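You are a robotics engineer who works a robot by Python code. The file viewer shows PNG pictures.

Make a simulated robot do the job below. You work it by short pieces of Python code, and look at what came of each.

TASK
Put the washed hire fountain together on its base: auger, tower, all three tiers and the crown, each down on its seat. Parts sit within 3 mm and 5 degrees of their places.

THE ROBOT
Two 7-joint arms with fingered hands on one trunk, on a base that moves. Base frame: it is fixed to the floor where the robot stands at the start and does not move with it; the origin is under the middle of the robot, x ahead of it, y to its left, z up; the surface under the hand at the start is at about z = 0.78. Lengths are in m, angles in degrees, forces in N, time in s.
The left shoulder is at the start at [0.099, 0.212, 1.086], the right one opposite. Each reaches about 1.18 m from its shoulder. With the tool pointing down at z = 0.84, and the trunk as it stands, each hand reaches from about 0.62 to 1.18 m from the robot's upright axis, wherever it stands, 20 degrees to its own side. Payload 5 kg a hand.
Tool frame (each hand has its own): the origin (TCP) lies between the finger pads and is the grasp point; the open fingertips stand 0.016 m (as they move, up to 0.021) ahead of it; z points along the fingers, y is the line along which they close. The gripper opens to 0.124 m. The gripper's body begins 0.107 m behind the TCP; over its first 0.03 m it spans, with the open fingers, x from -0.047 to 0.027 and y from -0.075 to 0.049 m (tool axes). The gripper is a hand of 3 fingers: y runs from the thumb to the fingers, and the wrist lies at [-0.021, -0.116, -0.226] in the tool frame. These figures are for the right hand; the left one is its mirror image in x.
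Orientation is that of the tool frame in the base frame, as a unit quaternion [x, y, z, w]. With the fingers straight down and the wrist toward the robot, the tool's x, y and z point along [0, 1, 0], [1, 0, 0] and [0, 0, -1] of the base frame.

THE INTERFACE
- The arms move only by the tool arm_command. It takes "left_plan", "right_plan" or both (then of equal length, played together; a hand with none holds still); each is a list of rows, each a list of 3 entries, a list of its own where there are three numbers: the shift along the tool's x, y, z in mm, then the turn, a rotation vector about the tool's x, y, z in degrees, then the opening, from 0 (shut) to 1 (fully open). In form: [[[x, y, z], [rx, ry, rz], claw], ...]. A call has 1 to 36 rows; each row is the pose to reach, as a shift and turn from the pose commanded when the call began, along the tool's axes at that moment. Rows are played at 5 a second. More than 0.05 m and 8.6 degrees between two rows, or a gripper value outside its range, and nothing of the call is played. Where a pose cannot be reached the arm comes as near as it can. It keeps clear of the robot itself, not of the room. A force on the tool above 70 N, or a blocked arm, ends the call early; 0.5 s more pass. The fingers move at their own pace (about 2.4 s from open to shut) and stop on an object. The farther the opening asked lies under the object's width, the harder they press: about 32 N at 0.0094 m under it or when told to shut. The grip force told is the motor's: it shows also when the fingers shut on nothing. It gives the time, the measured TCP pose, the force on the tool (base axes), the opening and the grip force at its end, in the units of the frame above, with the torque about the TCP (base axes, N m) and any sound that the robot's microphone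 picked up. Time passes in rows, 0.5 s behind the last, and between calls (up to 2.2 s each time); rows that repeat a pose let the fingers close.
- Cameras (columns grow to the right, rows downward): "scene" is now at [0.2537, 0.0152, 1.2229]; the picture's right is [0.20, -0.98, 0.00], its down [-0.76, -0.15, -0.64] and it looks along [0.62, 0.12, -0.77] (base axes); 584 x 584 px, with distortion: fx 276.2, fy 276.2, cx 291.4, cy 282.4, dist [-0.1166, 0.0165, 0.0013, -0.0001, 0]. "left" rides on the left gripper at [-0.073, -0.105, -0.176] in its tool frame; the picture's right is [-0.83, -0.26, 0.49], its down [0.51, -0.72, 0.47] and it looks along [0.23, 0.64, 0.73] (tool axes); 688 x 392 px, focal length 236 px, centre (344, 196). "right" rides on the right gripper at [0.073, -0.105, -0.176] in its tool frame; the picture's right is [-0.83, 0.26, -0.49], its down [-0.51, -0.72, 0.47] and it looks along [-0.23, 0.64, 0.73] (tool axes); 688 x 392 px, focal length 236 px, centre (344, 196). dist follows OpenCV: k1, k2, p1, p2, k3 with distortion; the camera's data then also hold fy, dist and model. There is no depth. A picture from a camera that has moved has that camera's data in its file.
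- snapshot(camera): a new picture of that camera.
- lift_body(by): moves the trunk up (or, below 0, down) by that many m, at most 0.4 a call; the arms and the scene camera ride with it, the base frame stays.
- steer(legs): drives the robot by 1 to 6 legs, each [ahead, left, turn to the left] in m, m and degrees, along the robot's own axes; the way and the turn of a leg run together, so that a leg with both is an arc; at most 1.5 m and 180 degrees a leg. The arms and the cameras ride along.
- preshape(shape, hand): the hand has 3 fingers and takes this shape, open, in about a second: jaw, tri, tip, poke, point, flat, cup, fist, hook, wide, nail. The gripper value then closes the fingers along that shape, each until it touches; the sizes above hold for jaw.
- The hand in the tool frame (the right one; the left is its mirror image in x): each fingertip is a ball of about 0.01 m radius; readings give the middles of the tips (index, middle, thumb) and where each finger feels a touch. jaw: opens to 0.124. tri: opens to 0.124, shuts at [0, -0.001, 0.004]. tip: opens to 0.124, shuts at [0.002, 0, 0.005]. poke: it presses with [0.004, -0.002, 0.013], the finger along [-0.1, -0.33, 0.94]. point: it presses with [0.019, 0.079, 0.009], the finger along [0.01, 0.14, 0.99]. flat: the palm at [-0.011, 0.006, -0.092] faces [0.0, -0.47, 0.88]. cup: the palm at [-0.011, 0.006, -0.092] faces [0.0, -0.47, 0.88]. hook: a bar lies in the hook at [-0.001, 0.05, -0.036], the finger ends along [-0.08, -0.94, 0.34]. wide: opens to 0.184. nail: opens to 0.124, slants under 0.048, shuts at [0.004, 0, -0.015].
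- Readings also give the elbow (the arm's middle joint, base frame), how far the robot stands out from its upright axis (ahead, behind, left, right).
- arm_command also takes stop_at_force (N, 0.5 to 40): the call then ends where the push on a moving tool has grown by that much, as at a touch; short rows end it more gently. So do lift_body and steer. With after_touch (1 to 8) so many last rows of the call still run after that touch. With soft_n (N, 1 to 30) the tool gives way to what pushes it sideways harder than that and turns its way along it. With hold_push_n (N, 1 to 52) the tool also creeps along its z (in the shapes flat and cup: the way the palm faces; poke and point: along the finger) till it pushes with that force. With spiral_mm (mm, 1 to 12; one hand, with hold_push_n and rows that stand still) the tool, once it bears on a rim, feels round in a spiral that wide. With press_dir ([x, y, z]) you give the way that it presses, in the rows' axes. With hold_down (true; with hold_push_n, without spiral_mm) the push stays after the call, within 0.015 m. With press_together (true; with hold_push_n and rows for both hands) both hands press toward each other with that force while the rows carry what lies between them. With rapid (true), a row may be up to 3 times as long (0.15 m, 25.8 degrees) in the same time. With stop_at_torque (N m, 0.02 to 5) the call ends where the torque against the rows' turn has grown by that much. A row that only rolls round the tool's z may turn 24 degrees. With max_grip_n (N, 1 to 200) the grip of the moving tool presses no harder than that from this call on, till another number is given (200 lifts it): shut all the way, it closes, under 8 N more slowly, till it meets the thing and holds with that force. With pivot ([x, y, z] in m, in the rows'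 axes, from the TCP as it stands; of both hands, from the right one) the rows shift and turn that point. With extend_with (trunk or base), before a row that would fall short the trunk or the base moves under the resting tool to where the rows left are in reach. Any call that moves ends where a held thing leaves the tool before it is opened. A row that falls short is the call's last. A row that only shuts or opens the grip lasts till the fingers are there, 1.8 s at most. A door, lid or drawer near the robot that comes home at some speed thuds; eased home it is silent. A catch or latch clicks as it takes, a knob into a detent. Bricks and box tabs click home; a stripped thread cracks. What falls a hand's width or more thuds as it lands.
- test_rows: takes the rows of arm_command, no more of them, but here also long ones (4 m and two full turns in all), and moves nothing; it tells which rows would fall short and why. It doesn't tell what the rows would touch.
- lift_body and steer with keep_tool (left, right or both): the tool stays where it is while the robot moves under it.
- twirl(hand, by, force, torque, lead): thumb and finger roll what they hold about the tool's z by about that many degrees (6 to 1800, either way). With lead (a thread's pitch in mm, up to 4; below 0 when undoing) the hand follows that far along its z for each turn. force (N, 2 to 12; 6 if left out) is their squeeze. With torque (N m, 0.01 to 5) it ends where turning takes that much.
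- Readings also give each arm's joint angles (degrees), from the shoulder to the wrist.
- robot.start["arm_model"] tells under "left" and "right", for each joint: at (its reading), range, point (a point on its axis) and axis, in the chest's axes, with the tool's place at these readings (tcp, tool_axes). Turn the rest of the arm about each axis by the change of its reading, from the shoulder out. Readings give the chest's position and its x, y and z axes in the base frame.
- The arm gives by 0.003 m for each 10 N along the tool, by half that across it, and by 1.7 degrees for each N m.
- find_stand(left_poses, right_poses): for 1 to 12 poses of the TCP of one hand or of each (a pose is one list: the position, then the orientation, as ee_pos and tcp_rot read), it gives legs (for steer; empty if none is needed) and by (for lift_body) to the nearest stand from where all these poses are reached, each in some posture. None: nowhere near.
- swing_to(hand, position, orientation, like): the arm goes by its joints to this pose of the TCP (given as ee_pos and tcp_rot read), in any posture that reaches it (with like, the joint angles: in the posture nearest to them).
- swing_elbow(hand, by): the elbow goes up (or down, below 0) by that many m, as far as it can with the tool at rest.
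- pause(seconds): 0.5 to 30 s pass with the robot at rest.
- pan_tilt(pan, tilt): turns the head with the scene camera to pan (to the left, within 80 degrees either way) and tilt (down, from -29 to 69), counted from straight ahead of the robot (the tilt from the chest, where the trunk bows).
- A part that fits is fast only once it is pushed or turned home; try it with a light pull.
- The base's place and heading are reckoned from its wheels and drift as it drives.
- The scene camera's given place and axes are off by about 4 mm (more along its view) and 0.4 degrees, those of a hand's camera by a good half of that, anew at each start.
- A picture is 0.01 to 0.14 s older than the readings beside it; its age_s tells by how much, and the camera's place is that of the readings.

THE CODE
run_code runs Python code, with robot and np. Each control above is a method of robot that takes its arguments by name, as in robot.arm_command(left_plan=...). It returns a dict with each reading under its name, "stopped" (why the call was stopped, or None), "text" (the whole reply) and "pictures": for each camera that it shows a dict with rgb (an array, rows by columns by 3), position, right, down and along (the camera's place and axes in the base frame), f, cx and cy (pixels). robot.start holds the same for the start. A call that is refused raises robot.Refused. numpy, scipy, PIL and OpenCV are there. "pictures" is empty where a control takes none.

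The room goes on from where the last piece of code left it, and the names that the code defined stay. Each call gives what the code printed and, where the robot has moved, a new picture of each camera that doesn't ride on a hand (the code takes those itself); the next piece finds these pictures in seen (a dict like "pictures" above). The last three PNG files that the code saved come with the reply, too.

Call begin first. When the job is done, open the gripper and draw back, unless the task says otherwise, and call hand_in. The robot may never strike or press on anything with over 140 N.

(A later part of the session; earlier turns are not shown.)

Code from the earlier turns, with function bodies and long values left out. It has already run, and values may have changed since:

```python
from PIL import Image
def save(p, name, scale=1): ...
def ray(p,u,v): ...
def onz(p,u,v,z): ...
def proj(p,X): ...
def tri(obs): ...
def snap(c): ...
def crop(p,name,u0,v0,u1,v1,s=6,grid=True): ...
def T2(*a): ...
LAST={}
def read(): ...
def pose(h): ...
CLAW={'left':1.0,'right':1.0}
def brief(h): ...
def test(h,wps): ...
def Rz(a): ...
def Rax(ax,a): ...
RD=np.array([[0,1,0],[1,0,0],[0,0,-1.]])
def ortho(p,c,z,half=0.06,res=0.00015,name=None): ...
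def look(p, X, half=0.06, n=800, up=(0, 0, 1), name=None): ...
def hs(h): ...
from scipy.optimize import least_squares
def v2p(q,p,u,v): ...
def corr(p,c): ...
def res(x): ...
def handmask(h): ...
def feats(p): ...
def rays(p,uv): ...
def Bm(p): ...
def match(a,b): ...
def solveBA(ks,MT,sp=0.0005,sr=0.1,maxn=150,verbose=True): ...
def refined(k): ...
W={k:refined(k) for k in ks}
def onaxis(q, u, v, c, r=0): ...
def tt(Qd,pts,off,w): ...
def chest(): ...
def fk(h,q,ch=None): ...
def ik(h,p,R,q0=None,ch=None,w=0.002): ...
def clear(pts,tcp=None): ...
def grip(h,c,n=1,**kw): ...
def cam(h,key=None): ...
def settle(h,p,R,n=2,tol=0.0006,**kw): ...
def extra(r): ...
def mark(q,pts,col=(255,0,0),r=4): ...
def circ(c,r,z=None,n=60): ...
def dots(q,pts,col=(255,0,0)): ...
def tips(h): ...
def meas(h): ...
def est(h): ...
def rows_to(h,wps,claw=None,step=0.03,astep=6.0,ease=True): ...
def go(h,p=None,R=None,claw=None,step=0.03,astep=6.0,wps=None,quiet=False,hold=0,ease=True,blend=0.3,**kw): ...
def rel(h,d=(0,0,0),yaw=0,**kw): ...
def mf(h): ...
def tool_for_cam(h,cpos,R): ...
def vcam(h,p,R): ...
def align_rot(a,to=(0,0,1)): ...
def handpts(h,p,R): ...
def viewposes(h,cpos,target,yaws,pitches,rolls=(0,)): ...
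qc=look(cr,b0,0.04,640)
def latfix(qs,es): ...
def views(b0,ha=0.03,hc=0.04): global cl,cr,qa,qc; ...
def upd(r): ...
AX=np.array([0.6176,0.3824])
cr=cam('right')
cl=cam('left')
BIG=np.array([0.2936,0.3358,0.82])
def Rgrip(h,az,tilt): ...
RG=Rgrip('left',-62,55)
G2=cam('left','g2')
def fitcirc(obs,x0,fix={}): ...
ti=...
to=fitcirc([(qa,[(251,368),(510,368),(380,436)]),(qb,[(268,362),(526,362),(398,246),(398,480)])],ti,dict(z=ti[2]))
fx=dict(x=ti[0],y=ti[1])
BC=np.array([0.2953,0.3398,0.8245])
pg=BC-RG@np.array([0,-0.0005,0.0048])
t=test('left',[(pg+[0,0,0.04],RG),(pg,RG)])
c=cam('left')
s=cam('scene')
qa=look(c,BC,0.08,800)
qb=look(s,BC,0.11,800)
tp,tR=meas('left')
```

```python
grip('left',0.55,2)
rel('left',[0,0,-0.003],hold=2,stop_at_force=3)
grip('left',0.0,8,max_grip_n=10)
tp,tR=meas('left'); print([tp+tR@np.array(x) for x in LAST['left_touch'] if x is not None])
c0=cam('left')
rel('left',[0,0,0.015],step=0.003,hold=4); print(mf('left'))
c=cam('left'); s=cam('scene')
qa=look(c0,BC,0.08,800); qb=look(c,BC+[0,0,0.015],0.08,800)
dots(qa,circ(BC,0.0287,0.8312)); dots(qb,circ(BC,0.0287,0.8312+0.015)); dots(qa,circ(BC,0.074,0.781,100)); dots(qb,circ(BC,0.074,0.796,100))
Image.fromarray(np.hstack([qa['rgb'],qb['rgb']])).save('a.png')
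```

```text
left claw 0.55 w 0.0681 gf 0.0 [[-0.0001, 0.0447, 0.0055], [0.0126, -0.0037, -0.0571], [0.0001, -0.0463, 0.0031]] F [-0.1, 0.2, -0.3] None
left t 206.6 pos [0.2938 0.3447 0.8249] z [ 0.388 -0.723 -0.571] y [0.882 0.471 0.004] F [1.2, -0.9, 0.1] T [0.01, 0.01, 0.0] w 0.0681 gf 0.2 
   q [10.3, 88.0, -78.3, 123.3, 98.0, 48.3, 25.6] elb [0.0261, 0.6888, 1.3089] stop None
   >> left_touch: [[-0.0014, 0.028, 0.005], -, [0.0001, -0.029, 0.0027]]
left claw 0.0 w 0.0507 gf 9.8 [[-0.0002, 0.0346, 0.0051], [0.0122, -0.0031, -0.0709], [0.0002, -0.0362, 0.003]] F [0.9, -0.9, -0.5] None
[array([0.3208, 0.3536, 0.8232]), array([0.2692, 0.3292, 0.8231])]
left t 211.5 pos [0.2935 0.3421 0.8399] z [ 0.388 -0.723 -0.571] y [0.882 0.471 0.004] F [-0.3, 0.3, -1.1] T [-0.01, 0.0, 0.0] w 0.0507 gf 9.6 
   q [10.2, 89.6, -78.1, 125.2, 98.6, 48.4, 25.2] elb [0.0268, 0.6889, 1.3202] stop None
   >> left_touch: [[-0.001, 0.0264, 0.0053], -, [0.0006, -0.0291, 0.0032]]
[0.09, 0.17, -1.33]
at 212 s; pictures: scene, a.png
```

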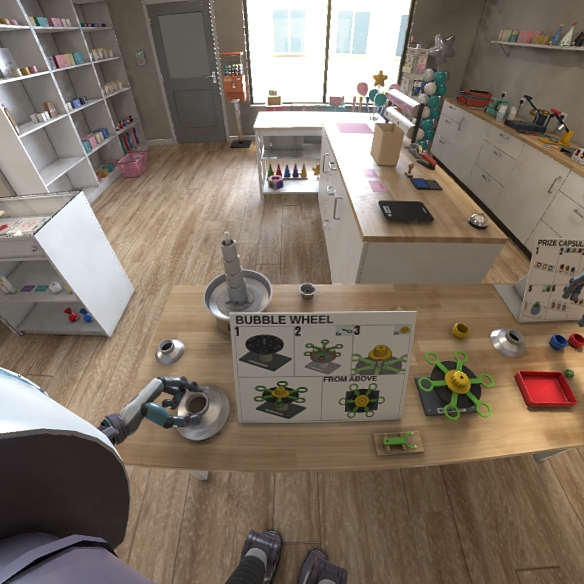

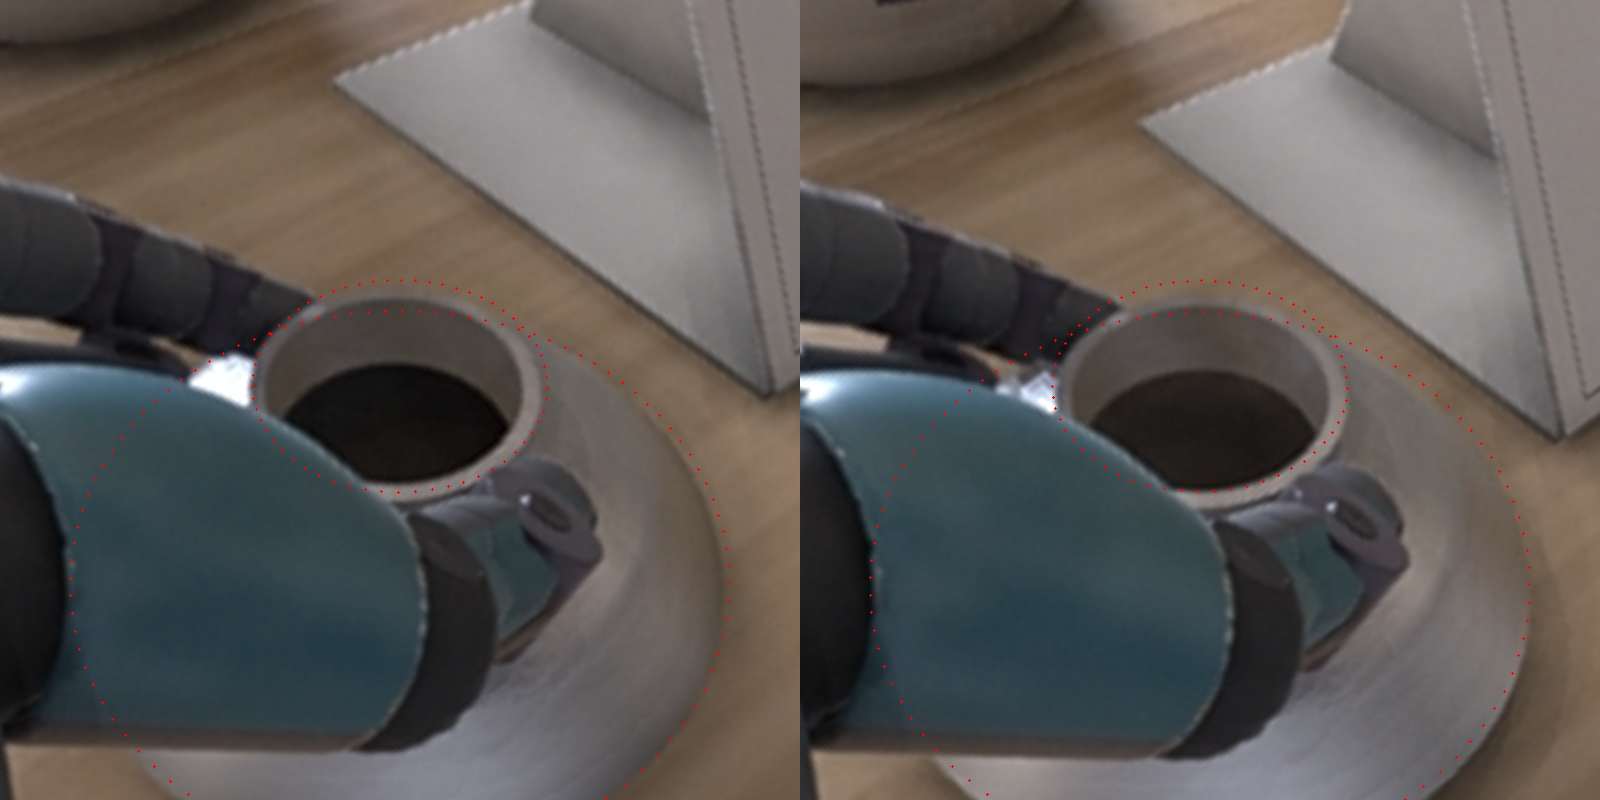

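```python
tp,tR=est('left')
TOFF=tR.T@(np.array([0.2953,0.3398,0.8312+0.015-0.001])-tp)   # collar top centre in the tool frame
print(TOFF)
pov=np.array([*AX,1.20])-tR@TOFF
wps=[([0.28,0.42,0.90],tR),([0.40,0.50,1.195],tR),(pov,tR)]
t=test('left',wps+[(pov-[0,0,0.24],tR)]); print(t); assert t.startswith('every')
go('left',wps=wps[:2],step=0.02)
go('left',wps=wps[2:],step=0.02,hold=3); print(mf('left'))
viewposes('right',[0.72,0.17,1.16],[[*AX,0.97],[*AX,1.16]],[50,65,80,95],[20,35,50])
c=cam('left'); s=cam('scene')
qa=look(c,[*AX,1.17],0.09,800); qb=look(s,[*AX,1.15],0.11,800)
tp,tR=meas('left'); cc=tp+tR@TOFF
for q in (qa,qb): dots(q,circ(cc,0.0287)); dots(q,circ(cc,0.074,cc[2]-0.05,100))
Image.fromarray(np.hstack([qa['rgb'],qb['rgb']])).save('a.png')
```

```text
[-0.0066 -0.0004  0.    ]
every row is in reach
left fingertips at the last pose, as now bent (base frame): [[0.649, 0.399, 0.95], [0.584, 0.442, 0.982], [0.585, 0.367, 0.951]]
left t 217.9 pos [0.4002 0.4997 1.1927] z [ 0.388 -0.723 -0.571] y [0.882 0.471 0.004] F [-0.2, -0.9, -0.7] T [0.01, -0.01, -0.01] w 0.0507 gf 10.1 
   q [15.9, 138.1, -63.1, 130.6, 78.6, 42.0, 84.7] elb [0.0079, 0.555, 1.6962] stop None
   >> left_touch: [[-0.0012, 0.0264, 0.0053], -, [-0.0002, -0.0289, 0.0037]]
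left t 222.2 pos [0.6174 0.3863 1.1912] z [ 0.388 -0.723 -0.571] y [0.882 0.471 0.004] F [0.2, -0.2, -0.8] T [-0.02, -0.03, 0.03] w 0.0504 gf 10.3 
   q [-5.3, 128.1, -18.7, 123.3, 119.8, 21.9, 59.0] elb [0.1345, 0.5944, 1.6276] stop None
   >> left_touch: [[-0.0012, 0.0275, 0.0044], -, [0.0001, -0.0297, 0.003]]
[-0.05, -0.03, -1.46]
95 35 0 p [0.776 0.363 1.076] uv [[152.0, 236.0], [238.0, 55.0]] axisd 0.149 minz 1.033 e 0.0 elb [ 0.46 -0.13  1.2 ] [0.193 0.144 0.325]
95 50 0 p [0.775 0.378 1.127] uv [[80.0, 317.0], [204.0, 117.0]] axisd 0.15 minz 1.071 e 0.0 elb [ 0.45 -0.12  1.18] [0.181 0.124 0.321]
at 222 s; pictures: scene, a.png
```

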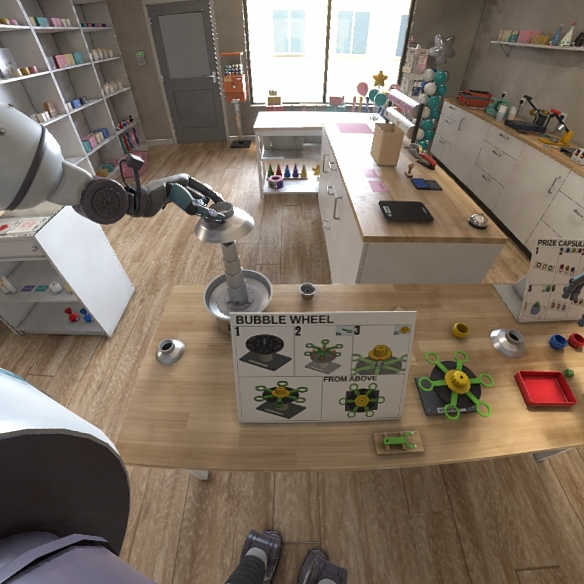

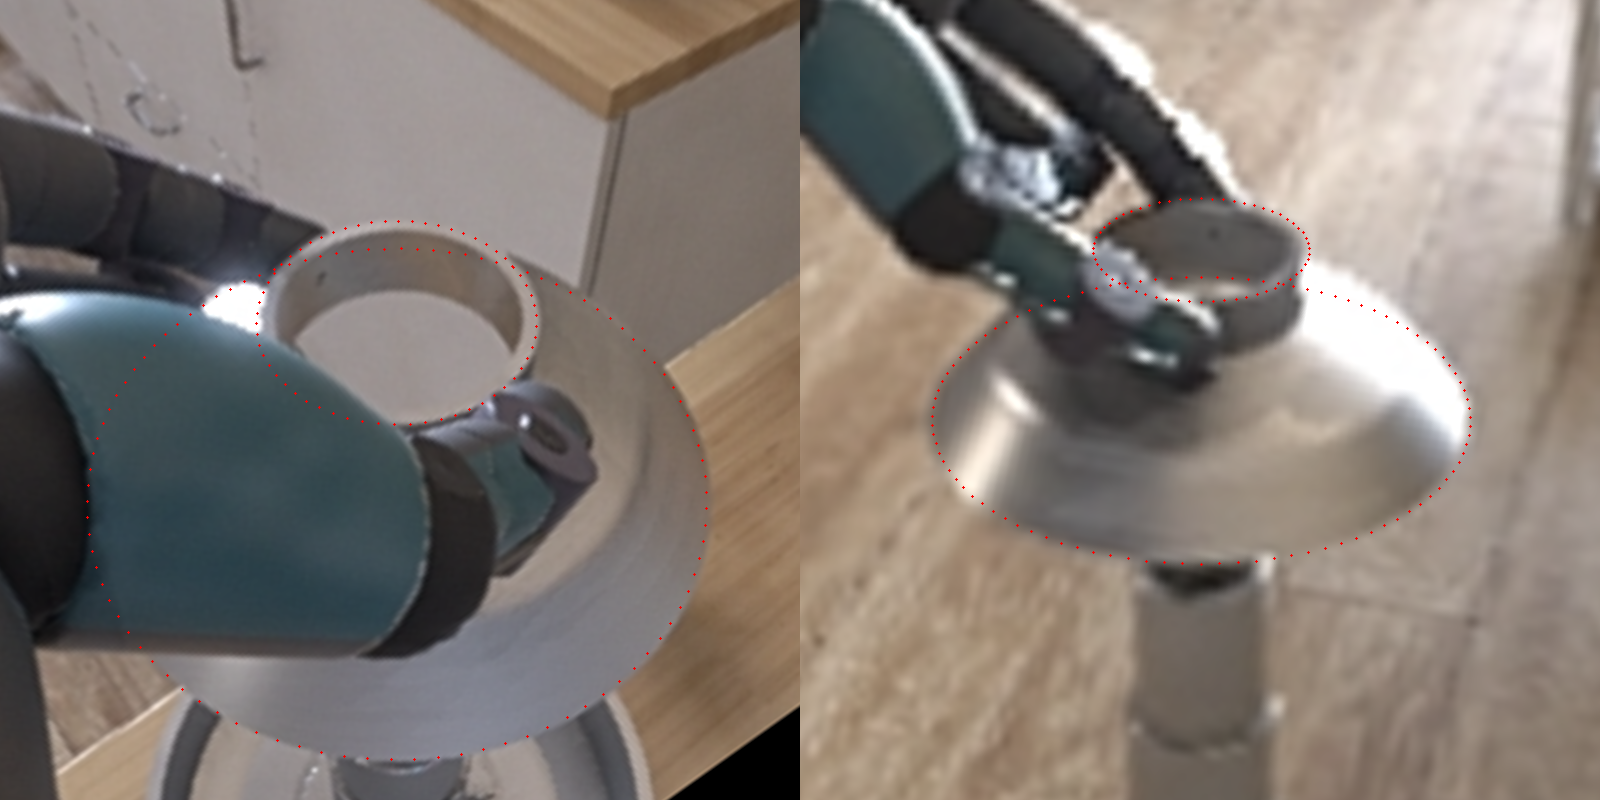

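```python
r=rel('left',[0,0,-0.125],step=0.005,hold=2,stop_at_force=2.5); print(mf('left'))
RR1=Rz(97)@Rax([0,-1,0],42)@RD; PR1=tool_for_cam('right',[0.735,0.15,1.11],RR1); print(PR1,proj(vcam('right',PR1,RR1),[[*AX,0.9],[*AX,1.1]]),np.hypot(*(handpts('right',PR1,RR1)[:,:2]-AX).T).min())
wps=[([0.80,-0.50,1.12],RD),([0.83,0.10,1.14],Rz(65)@Rax([0,-1,0],20)@RD),(PR1,RR1)]
t=test('right',wps); print(t); assert t.startswith('every')
go('right',wps=wps[:2],step=0.04); print(clear(fk('right',LAST['right_joint angles'])[2]))
go('right',wps=wps[2:],hold=2); print(clear(fk('right',LAST['right_joint angles'])[2]))
def three(z,ha=0.05,hc=0.08):
    global cl,cr,s,qa,qb,qc
    cl=cam('left'); cr=cam('right'); s=cam('scene')
    qa=look(cl,[*AX,z],ha,640); qb=look(s,[*AX,z],hc,640); qc=look(cr,[*AX,z],hc,640)
    Image.fromarray(np.hstack([qa['rgb'],qb['rgb'],qc['rgb']])).save('a.png')
three(1.07); save(cr,'b.png',2)
```

```text
left t 228.2 pos [0.6167 0.3863 1.0696] z [ 0.383 -0.725 -0.573] y [ 0.882  0.471 -0.006] F [0.0, -0.3, -1.2] T [-0.03, 0.02, 0.0] w 0.0504 gf 10.0 
   q [-24.8, 122.7, -11.0, 118.9, 121.3, 30.6, 50.8] elb [0.1988, 0.6174, 1.5463] stop None
   >> left_touch: [[-0.0011, 0.0272, 0.0047], -, [0.0006, -0.0284, 0.003]]
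[-0.31, -0.24, -1.48]
[0.7831 0.3537 1.0492] [[127.621  271.168 ]
 [222.3507  97.7198]] 0.1519577875936996
every row is in reach
right fingertips at the last pose, as now bent (base frame): [[0.767, 0.393, 1.079], [0.791, 0.395, 1.08], [0.788, 0.319, 1.012]]
right t 234.0 pos [0.8287 0.1015 1.1396] z [ 0.14   0.314 -0.939] y [0.398 0.851 0.344] F [0.6, -0.4, -0.2] T [-0.01, 0.0, 0.01] w 0.0803 gf 0.1 
   q [93.0, 26.5, -83.0, 77.1, 103.5, -37.4, -25.3] elb [0.4608, -0.3946, 1.3034] stop None
   >> left_touch: [[-0.0014, 0.0268, 0.0053], -, [0.001, -0.0288, 0.0028]]
[0.404 0.277]
right t 237.0 pos [0.7842 0.353  1.0506] z [-0.084  0.666 -0.741] y [-0.085  0.736  0.671] F [0.2, -1.1, -0.6] T [-0.06, 0.0, 0.0] w 0.0803 gf 0.0 
   q [79.4, -8.5, -65.2, 30.0, 136.1, -60.9, -90.1] elb [0.4586, -0.111, 1.2055] stop None
   >> left_touch: [[-0.0011, 0.0267, 0.005], -, [0.0001, -0.0294, 0.0021]]
[0.192 0.128]
at 237 s; pictures: scene, a.png, b.png
```

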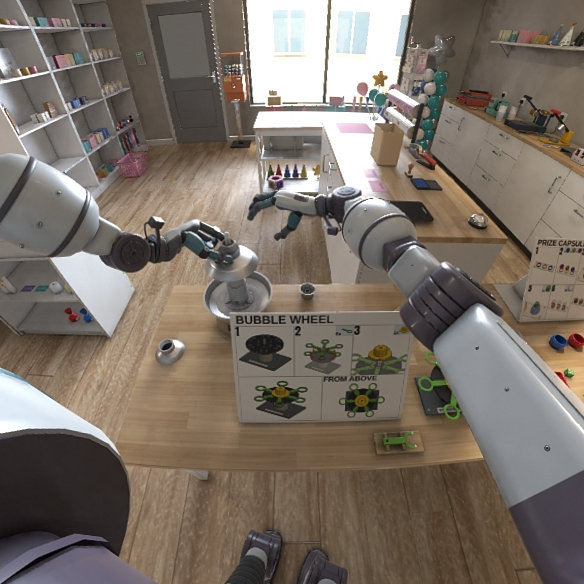

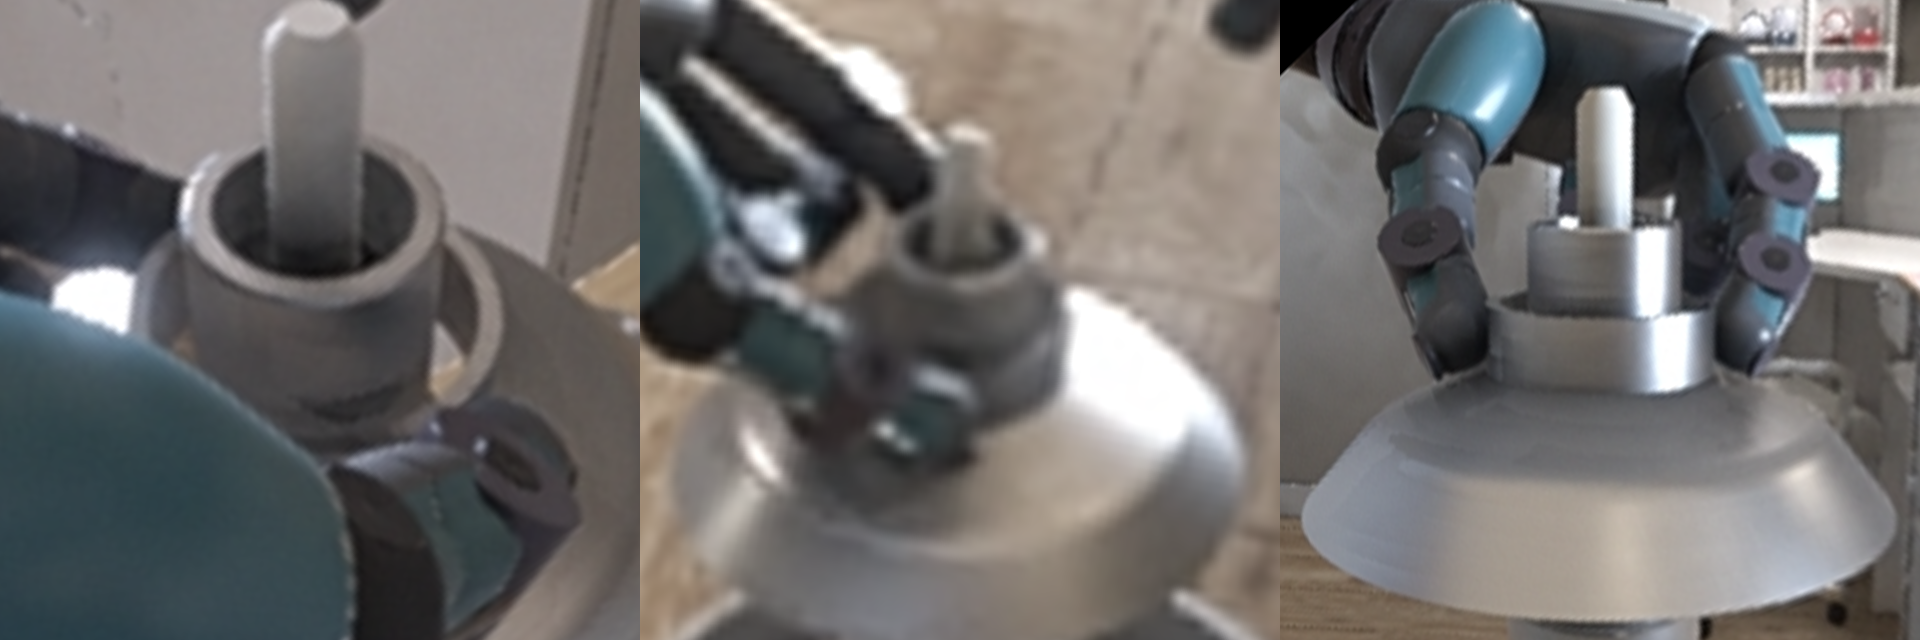

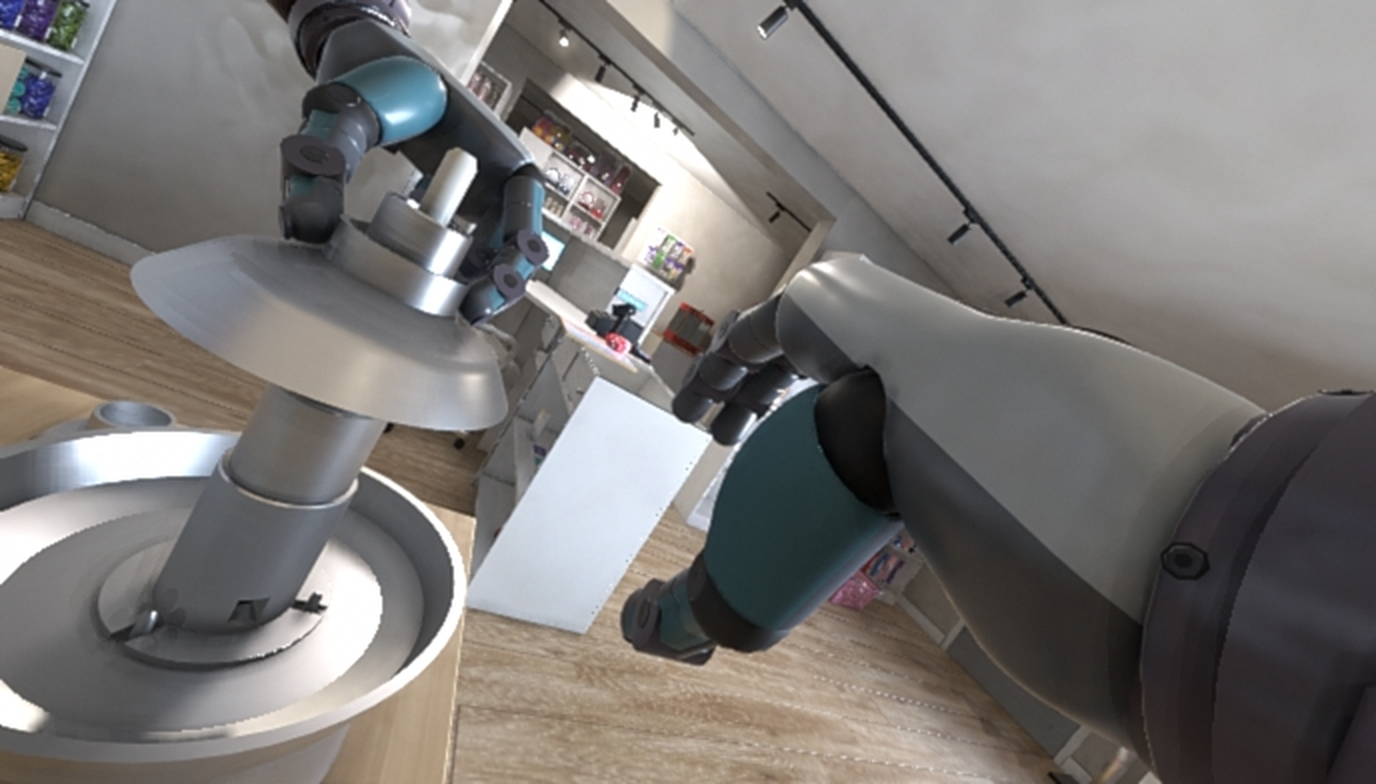

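```python
r=rel('left',latfix([qa,qc],[-0.0006,0.0003])+[0,0,-0.052],step=0.004,hold=3,stop_at_force=2.5); print(mf('left'))
three(1.02)
```

```text
left t 241.0 pos [0.6165 0.3869 1.0165] z [ 0.382 -0.725 -0.574] y [ 0.883  0.47  -0.007] F [0.2, 0.3, -0.8] T [0.03, 0.01, -0.02] w 0.0495 gf 10.6 
   q [-35.0, 121.6, -5.8, 115.8, 120.4, 34.3, 49.7] elb [0.2249, 0.6224, 1.5096] stop None
   >> left_touch: [[-0.0008, 0.0267, 0.0048], -, [0.0001, -0.0293, 0.0034]]
[-0.44, 0.12, -1.22]
at 241 s; pictures: scene, a.png
```

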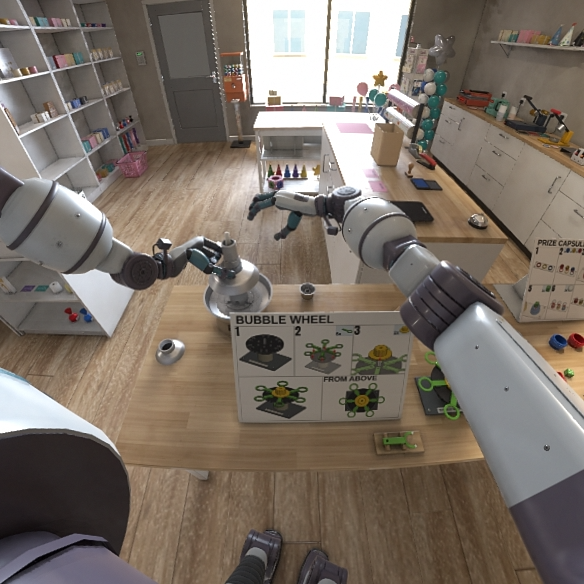

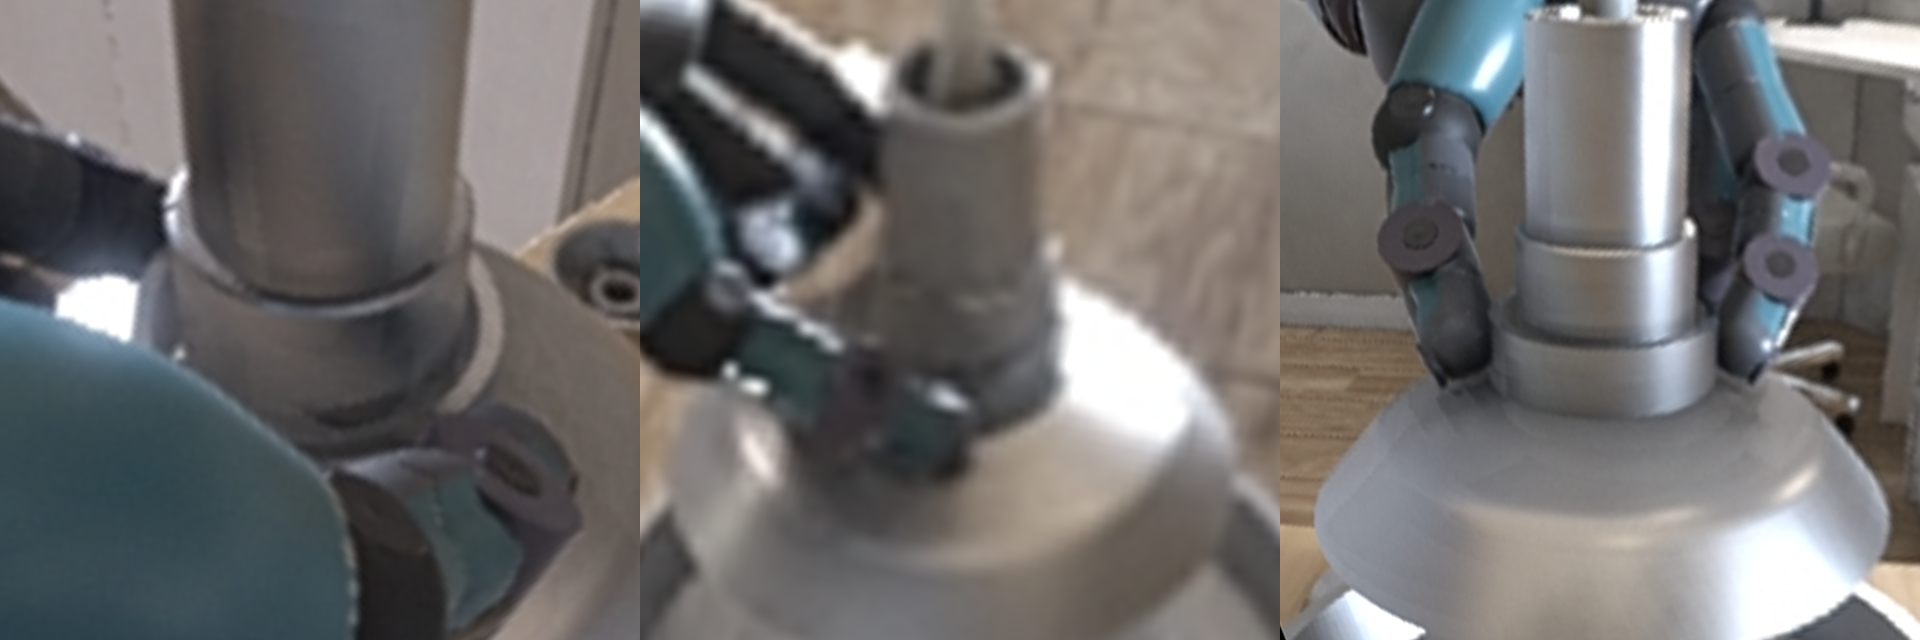

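```python
r=rel('left',latfix([qa,qc],[0.0002,0.0005])+[0,0,-0.025],step=0.0012,ease=False,hold=3,stop_at_force=3); print(mf('left'))
if r['stopped'] is None:
    r=rel('left',[0,0,-0.036],step=0.0012,ease=False,hold=3,stop_at_force=3.5)
read(); print(mf('left'),meas('left')[0])
three(0.97); save(cr,'b.png',2)
```

```text
left t 246.0 pos [0.6179 0.3872 0.9934] z [ 0.382 -0.725 -0.574] y [ 0.883  0.47  -0.007] F [-0.1, -0.2, -1.4] T [0.0, -0.02, -0.04] w 0.0492 gf 10.2 
   q [-40.2, 121.0, -2.6, 114.0, 120.0, 35.6, 49.1] elb [0.2341, 0.6221, 1.489] stop None
   >> left_touch: [[-0.0004, 0.0269, 0.0048], -, [-0.0002, -0.0291, 0.0035]]
[-0.02, -0.33, -1.0]
left t 251.8 pos [0.6173 0.386  0.9636] z [ 0.383 -0.724 -0.574] y [ 0.883  0.47  -0.004] F [-0.3, -1.4, 1.7] T [0.03, -0.04, -0.01] w 0.0497 gf 10.0 
   q [-46.1, 121.3, 0.5, 111.9, 119.4, 37.8, 49.2] elb [0.2494, 0.6214, 1.4696] stop stopped in row 26 (left hand): the force on the tool changed by as much as was asked; the commanded pose now lies on the row's line, as far along as the tool got
   >> left_touch: [[-0.0006, 0.0276, 0.0046], -, [0.0001, -0.0287, 0.0027]]
   >> stopped in row 26 (left hand): the force on the tool changed by as much as was asked; the commanded pose now lies on the row's line, as far along as the tool got
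[0.83, -0.19, 1.73] [0.6173 0.386  0.9636]
at 252 s; pictures: scene, a.png, b.png
```

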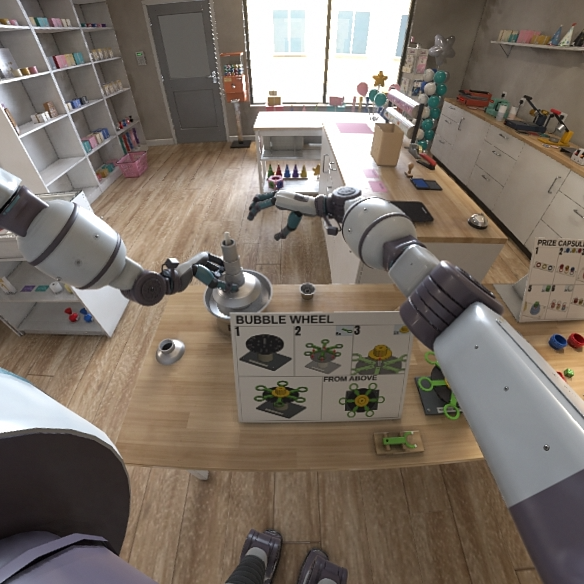

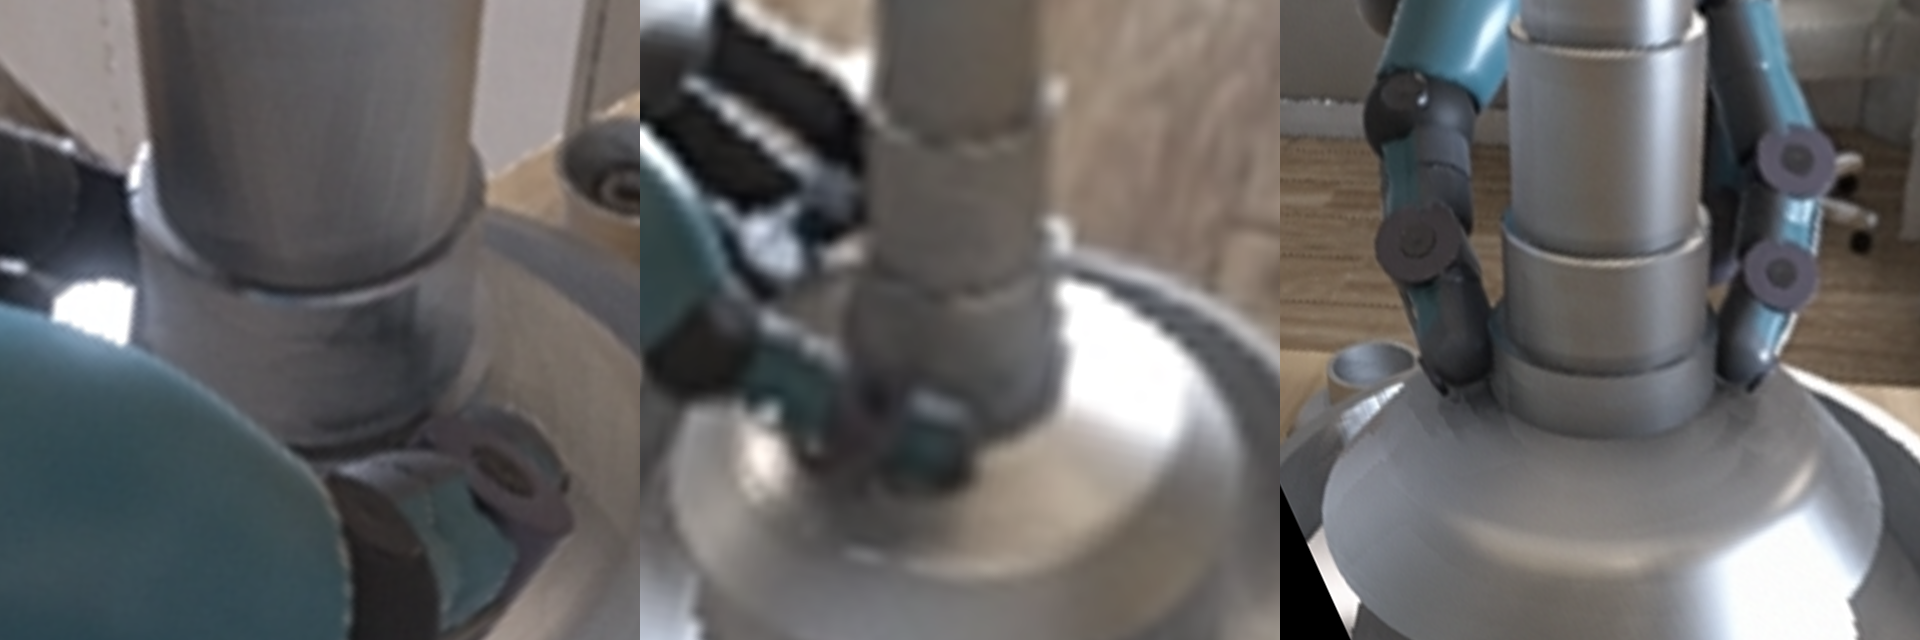

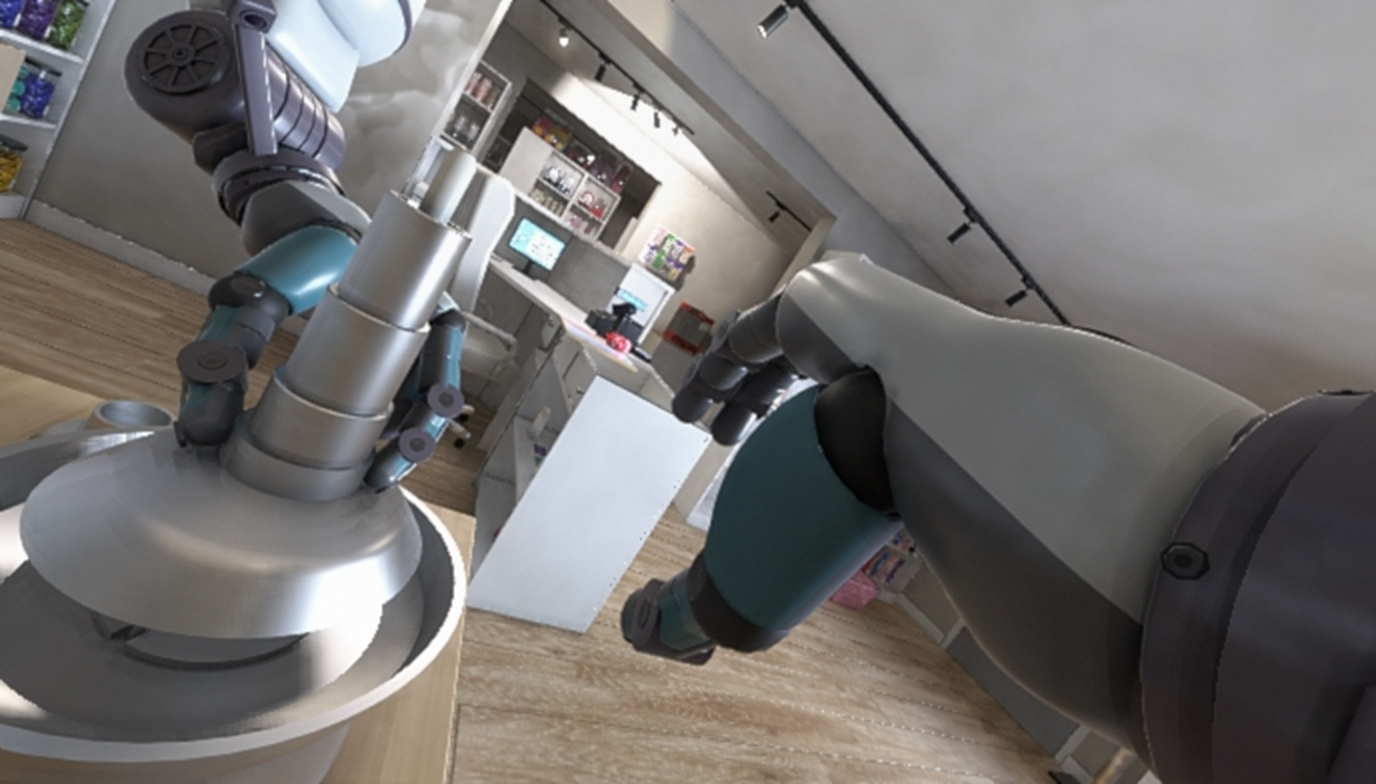

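```python
grip('left',0.55,2); grip('left',0.7,2)
back=Rz(-62)@np.array([-1,0,0.])
rel('left',back*0.10+[0,0,0.03],step=0.012,hold=1,stop_at_force=4)
cr=cam('right','seat1')
qc=look(cr,[*AX,0.97],0.08,900); qd=dict(qc); qd['rgb']=qc['rgb'].copy()
A2=AX+[0.0008,0.0002]
for z,r_ in [(1.049,0.0216),(1.000,0.0247),(0.951,0.0287),(0.9677,0.0287),(0.9177,0.074)]: dots(qd,circ(A2,r_,z,50))
Image.fromarray(np.hstack([qc['rgb'],qd['rgb']])).save('a.png')
```

```text
left claw 0.55 w 0.0693 gf 0.2 [[-0.0008, 0.0436, 0.0055], [0.0132, -0.0052, -0.0573], [0.0008, -0.0452, 0.0034]] F [0.4, -0.2, 0.3] None
left claw 0.7 w 0.0875 gf 0.0 [[-0.0004, 0.0524, 0.0055], [0.0127, -0.0039, -0.0563], [-0.0003, -0.0539, 0.0043]] F [0.7, -0.5, -0.7] None
left t 259.6 pos [0.5696 0.4757 0.9945] z [ 0.383 -0.725 -0.573] y [ 0.882  0.471 -0.006] F [0.7, -0.2, 0.4] T [0.03, 0.0, 0.0] w 0.0875 gf 0.0 
   q [-27.2, 115.1, -18.3, 110.8, 100.3, 33.9, 63.3] elb [0.165, 0.6506, 1.4939] stop None
at 260 s; pictures: scene, a.png
```

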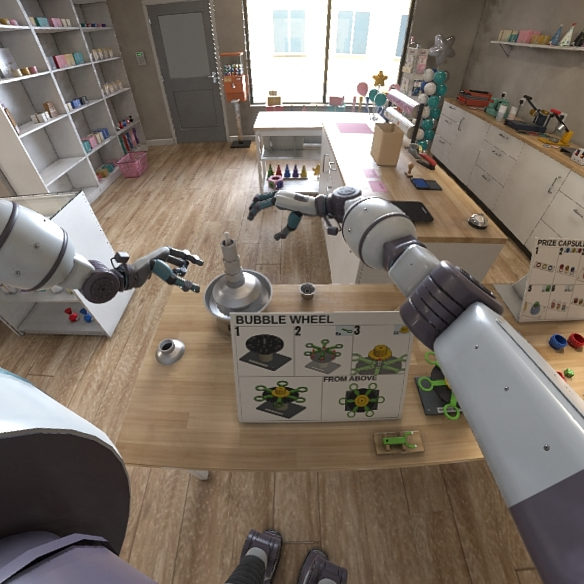

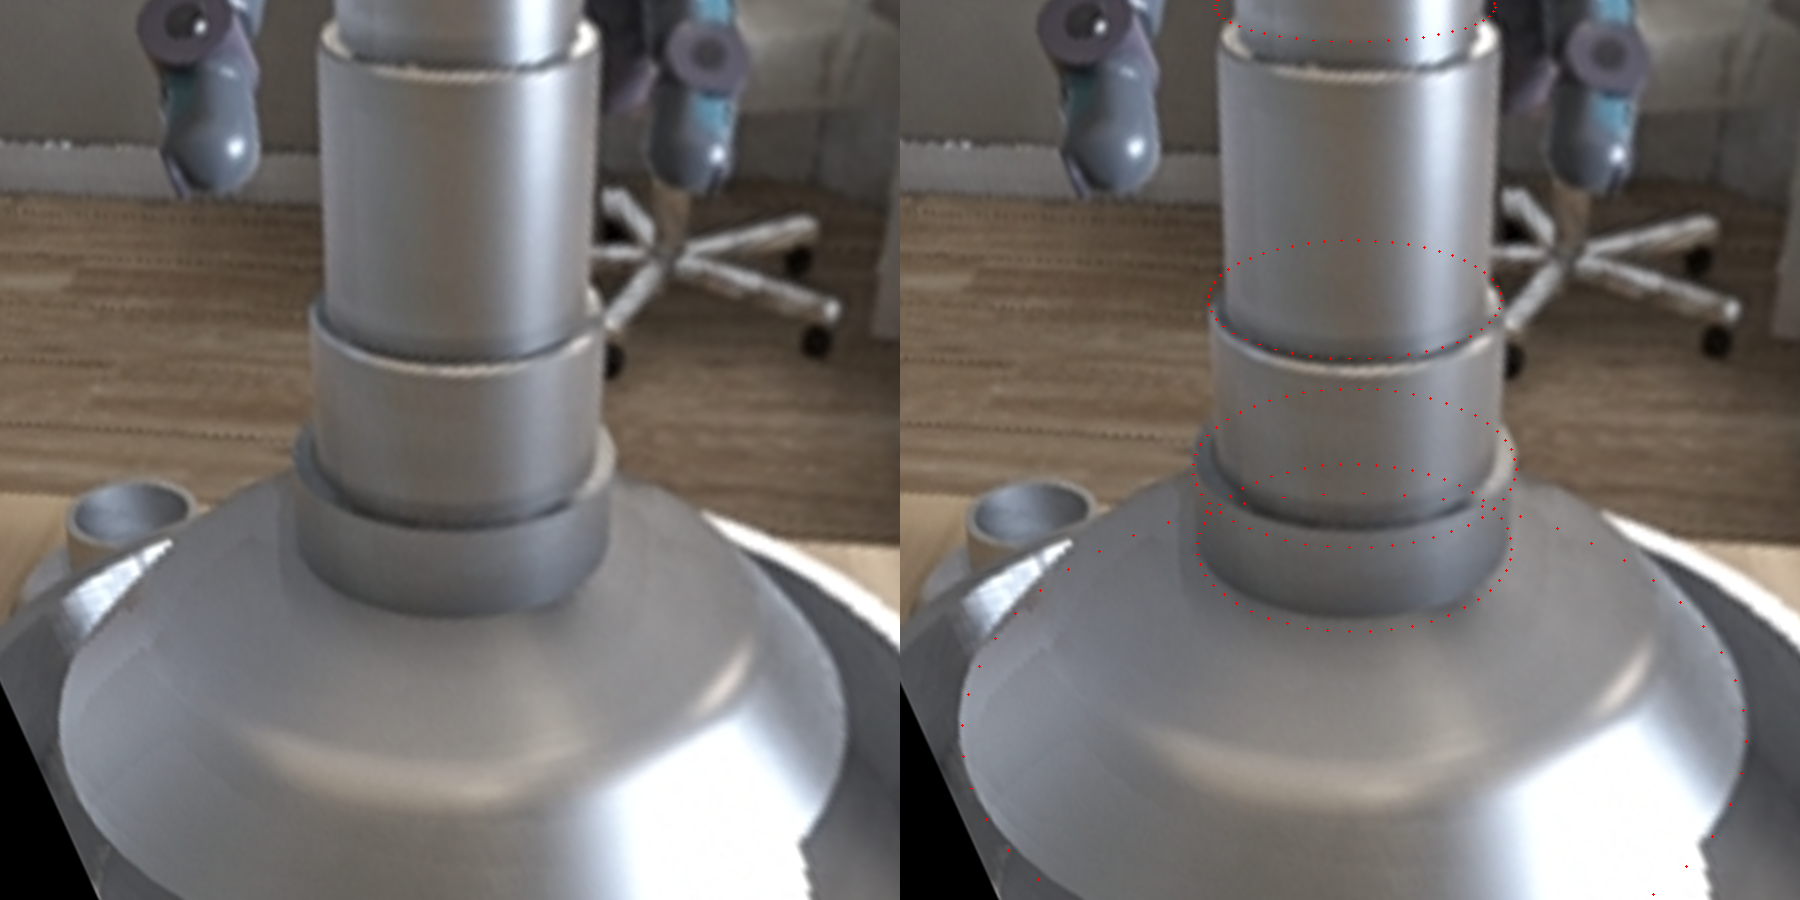

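```python
kr=[k for k in W if W[k]['hand']=='right' and np.linalg.norm(W[k]['position']-cr['position'])<0.005]; print(kr)
q0=look(W[kr[0]],[*AX,0.97],0.05,900); q1=look(cr,[*AX,0.97],0.05,900)
Image.fromarray(np.hstack([q0['rgb'],q1['rgb']])).save('a.png')
```

```text
['v62', 'v65', 'v68', 'seat1']
at 260 s; pictures: a.png
```

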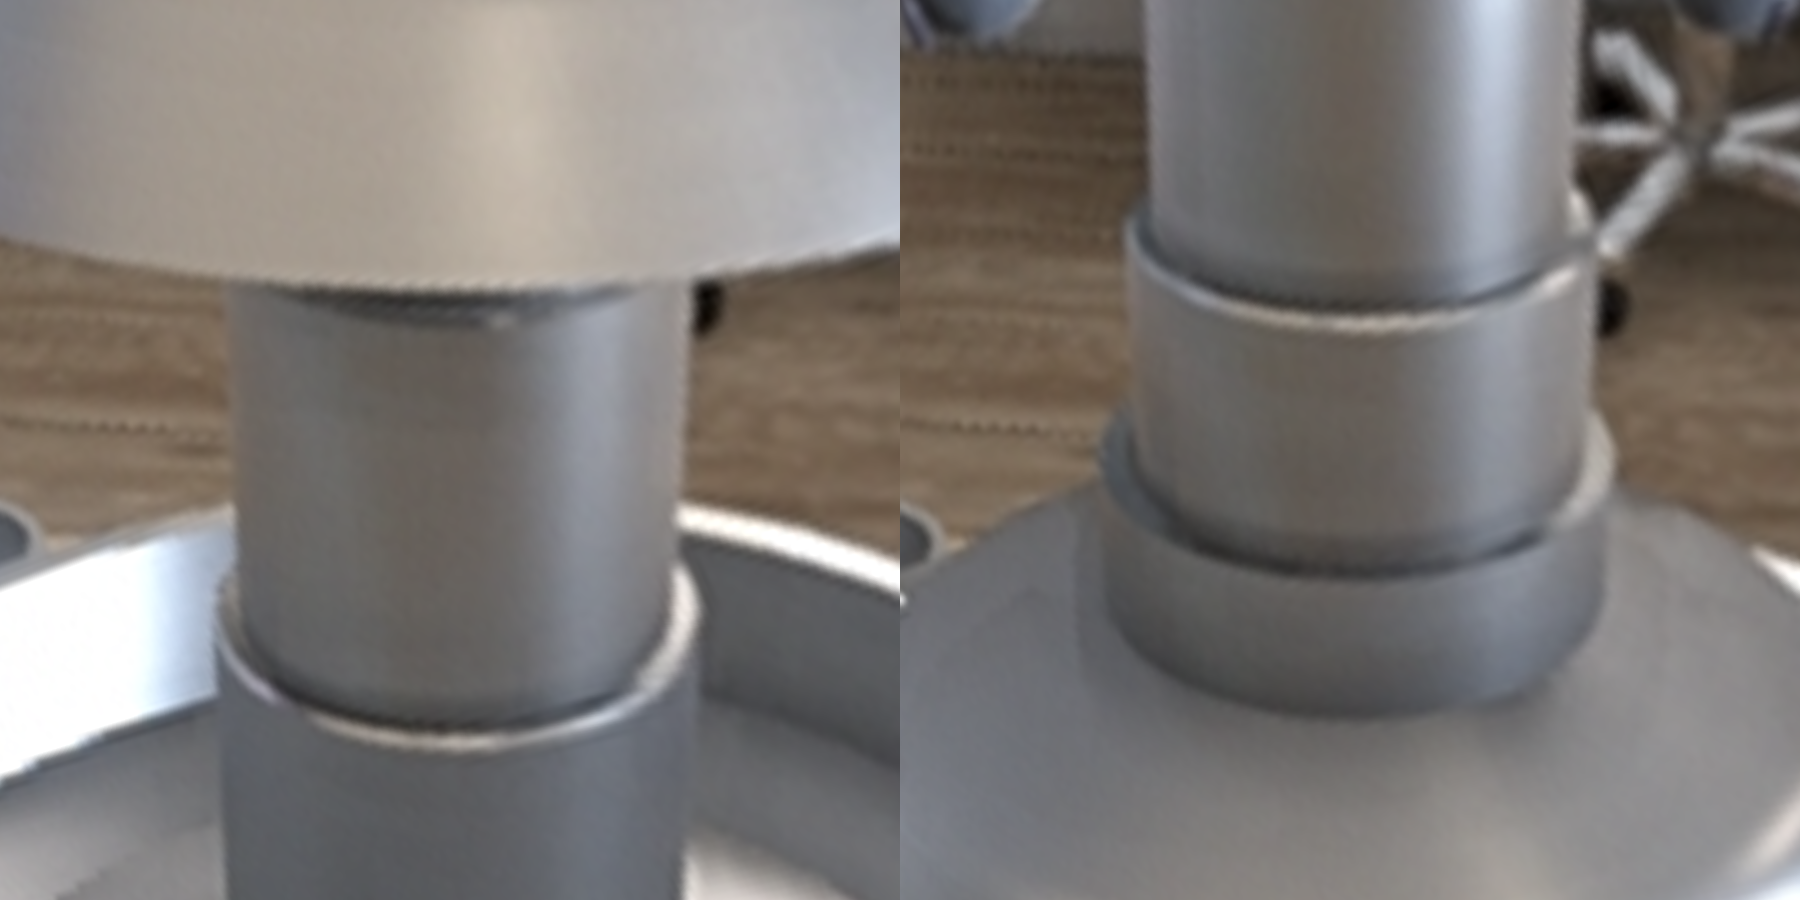

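```python
qg=look(G2,BIG,0.09,800)
a=fitcirc([(qg,[(381,376),(300,398),(460,396)])],[0.2953,0.3396,0.812,0.025],dict(x=0.2953,y=0.3396,r=0.025)); print('bore depth',0.8312-a[2])
st1=fitcirc([(q0,[(457,727),(300,697),(615,693)])],[*A2,0.95,0.0247],dict(r=0.0247,x=A2[0],y=A2[1]))
st2=fitcirc([(q1,[(457,307),(300,282),(620,277)])],[*A2,0.997,0.0216],dict(r=0.0216,x=A2[0],y=A2[1]))
ct=fitcirc([(q1,[(457,592),(202,465),(716,460)])],[*A2,0.97,0.0287],dict(r=0.0287,x=A2[0],y=A2[1]))
ci=fitcirc([(q1,[(457,577),(300,548),(620,545)])],[*A2,0.97,0.0252],dict(r=0.0252,x=A2[0],y=A2[1]))
cbt=fitcirc([(q1,[(457,717),(260,660),(650,660)])],[*A2,0.95,0.0287],dict(r=0.0287,x=A2[0],y=A2[1]))
kl=[k for k in W if W[k]['hand']=='left' and abs(W[k]['position'][2]-1.35)<0.02 and W[k]['position'][0]>0.45]; print(kl)
look(W[kl[-1]],[*AX,1.19],0.04,900,name='a.png'); QQ=look(W[kl[-1]],[*AX,1.19],0.04,900)
```

```text
[0.2953 0.3396 0.8111 0.025 ] rms mm 0.23
bore depth 0.02014506962290874
[0.6184 0.3826 0.9497 0.0247] rms mm 0.29
[0.6184 0.3826 0.9979 0.0216] rms mm 0.23
[0.6184 0.3826 0.9694 0.0287] rms mm 0.25
[0.6184 0.3826 0.969  0.0252] rms mm 0.09
[0.6184 0.3826 0.9547 0.0287] rms mm 0.46
['v59']
at 260 s; pictures: a.png
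```

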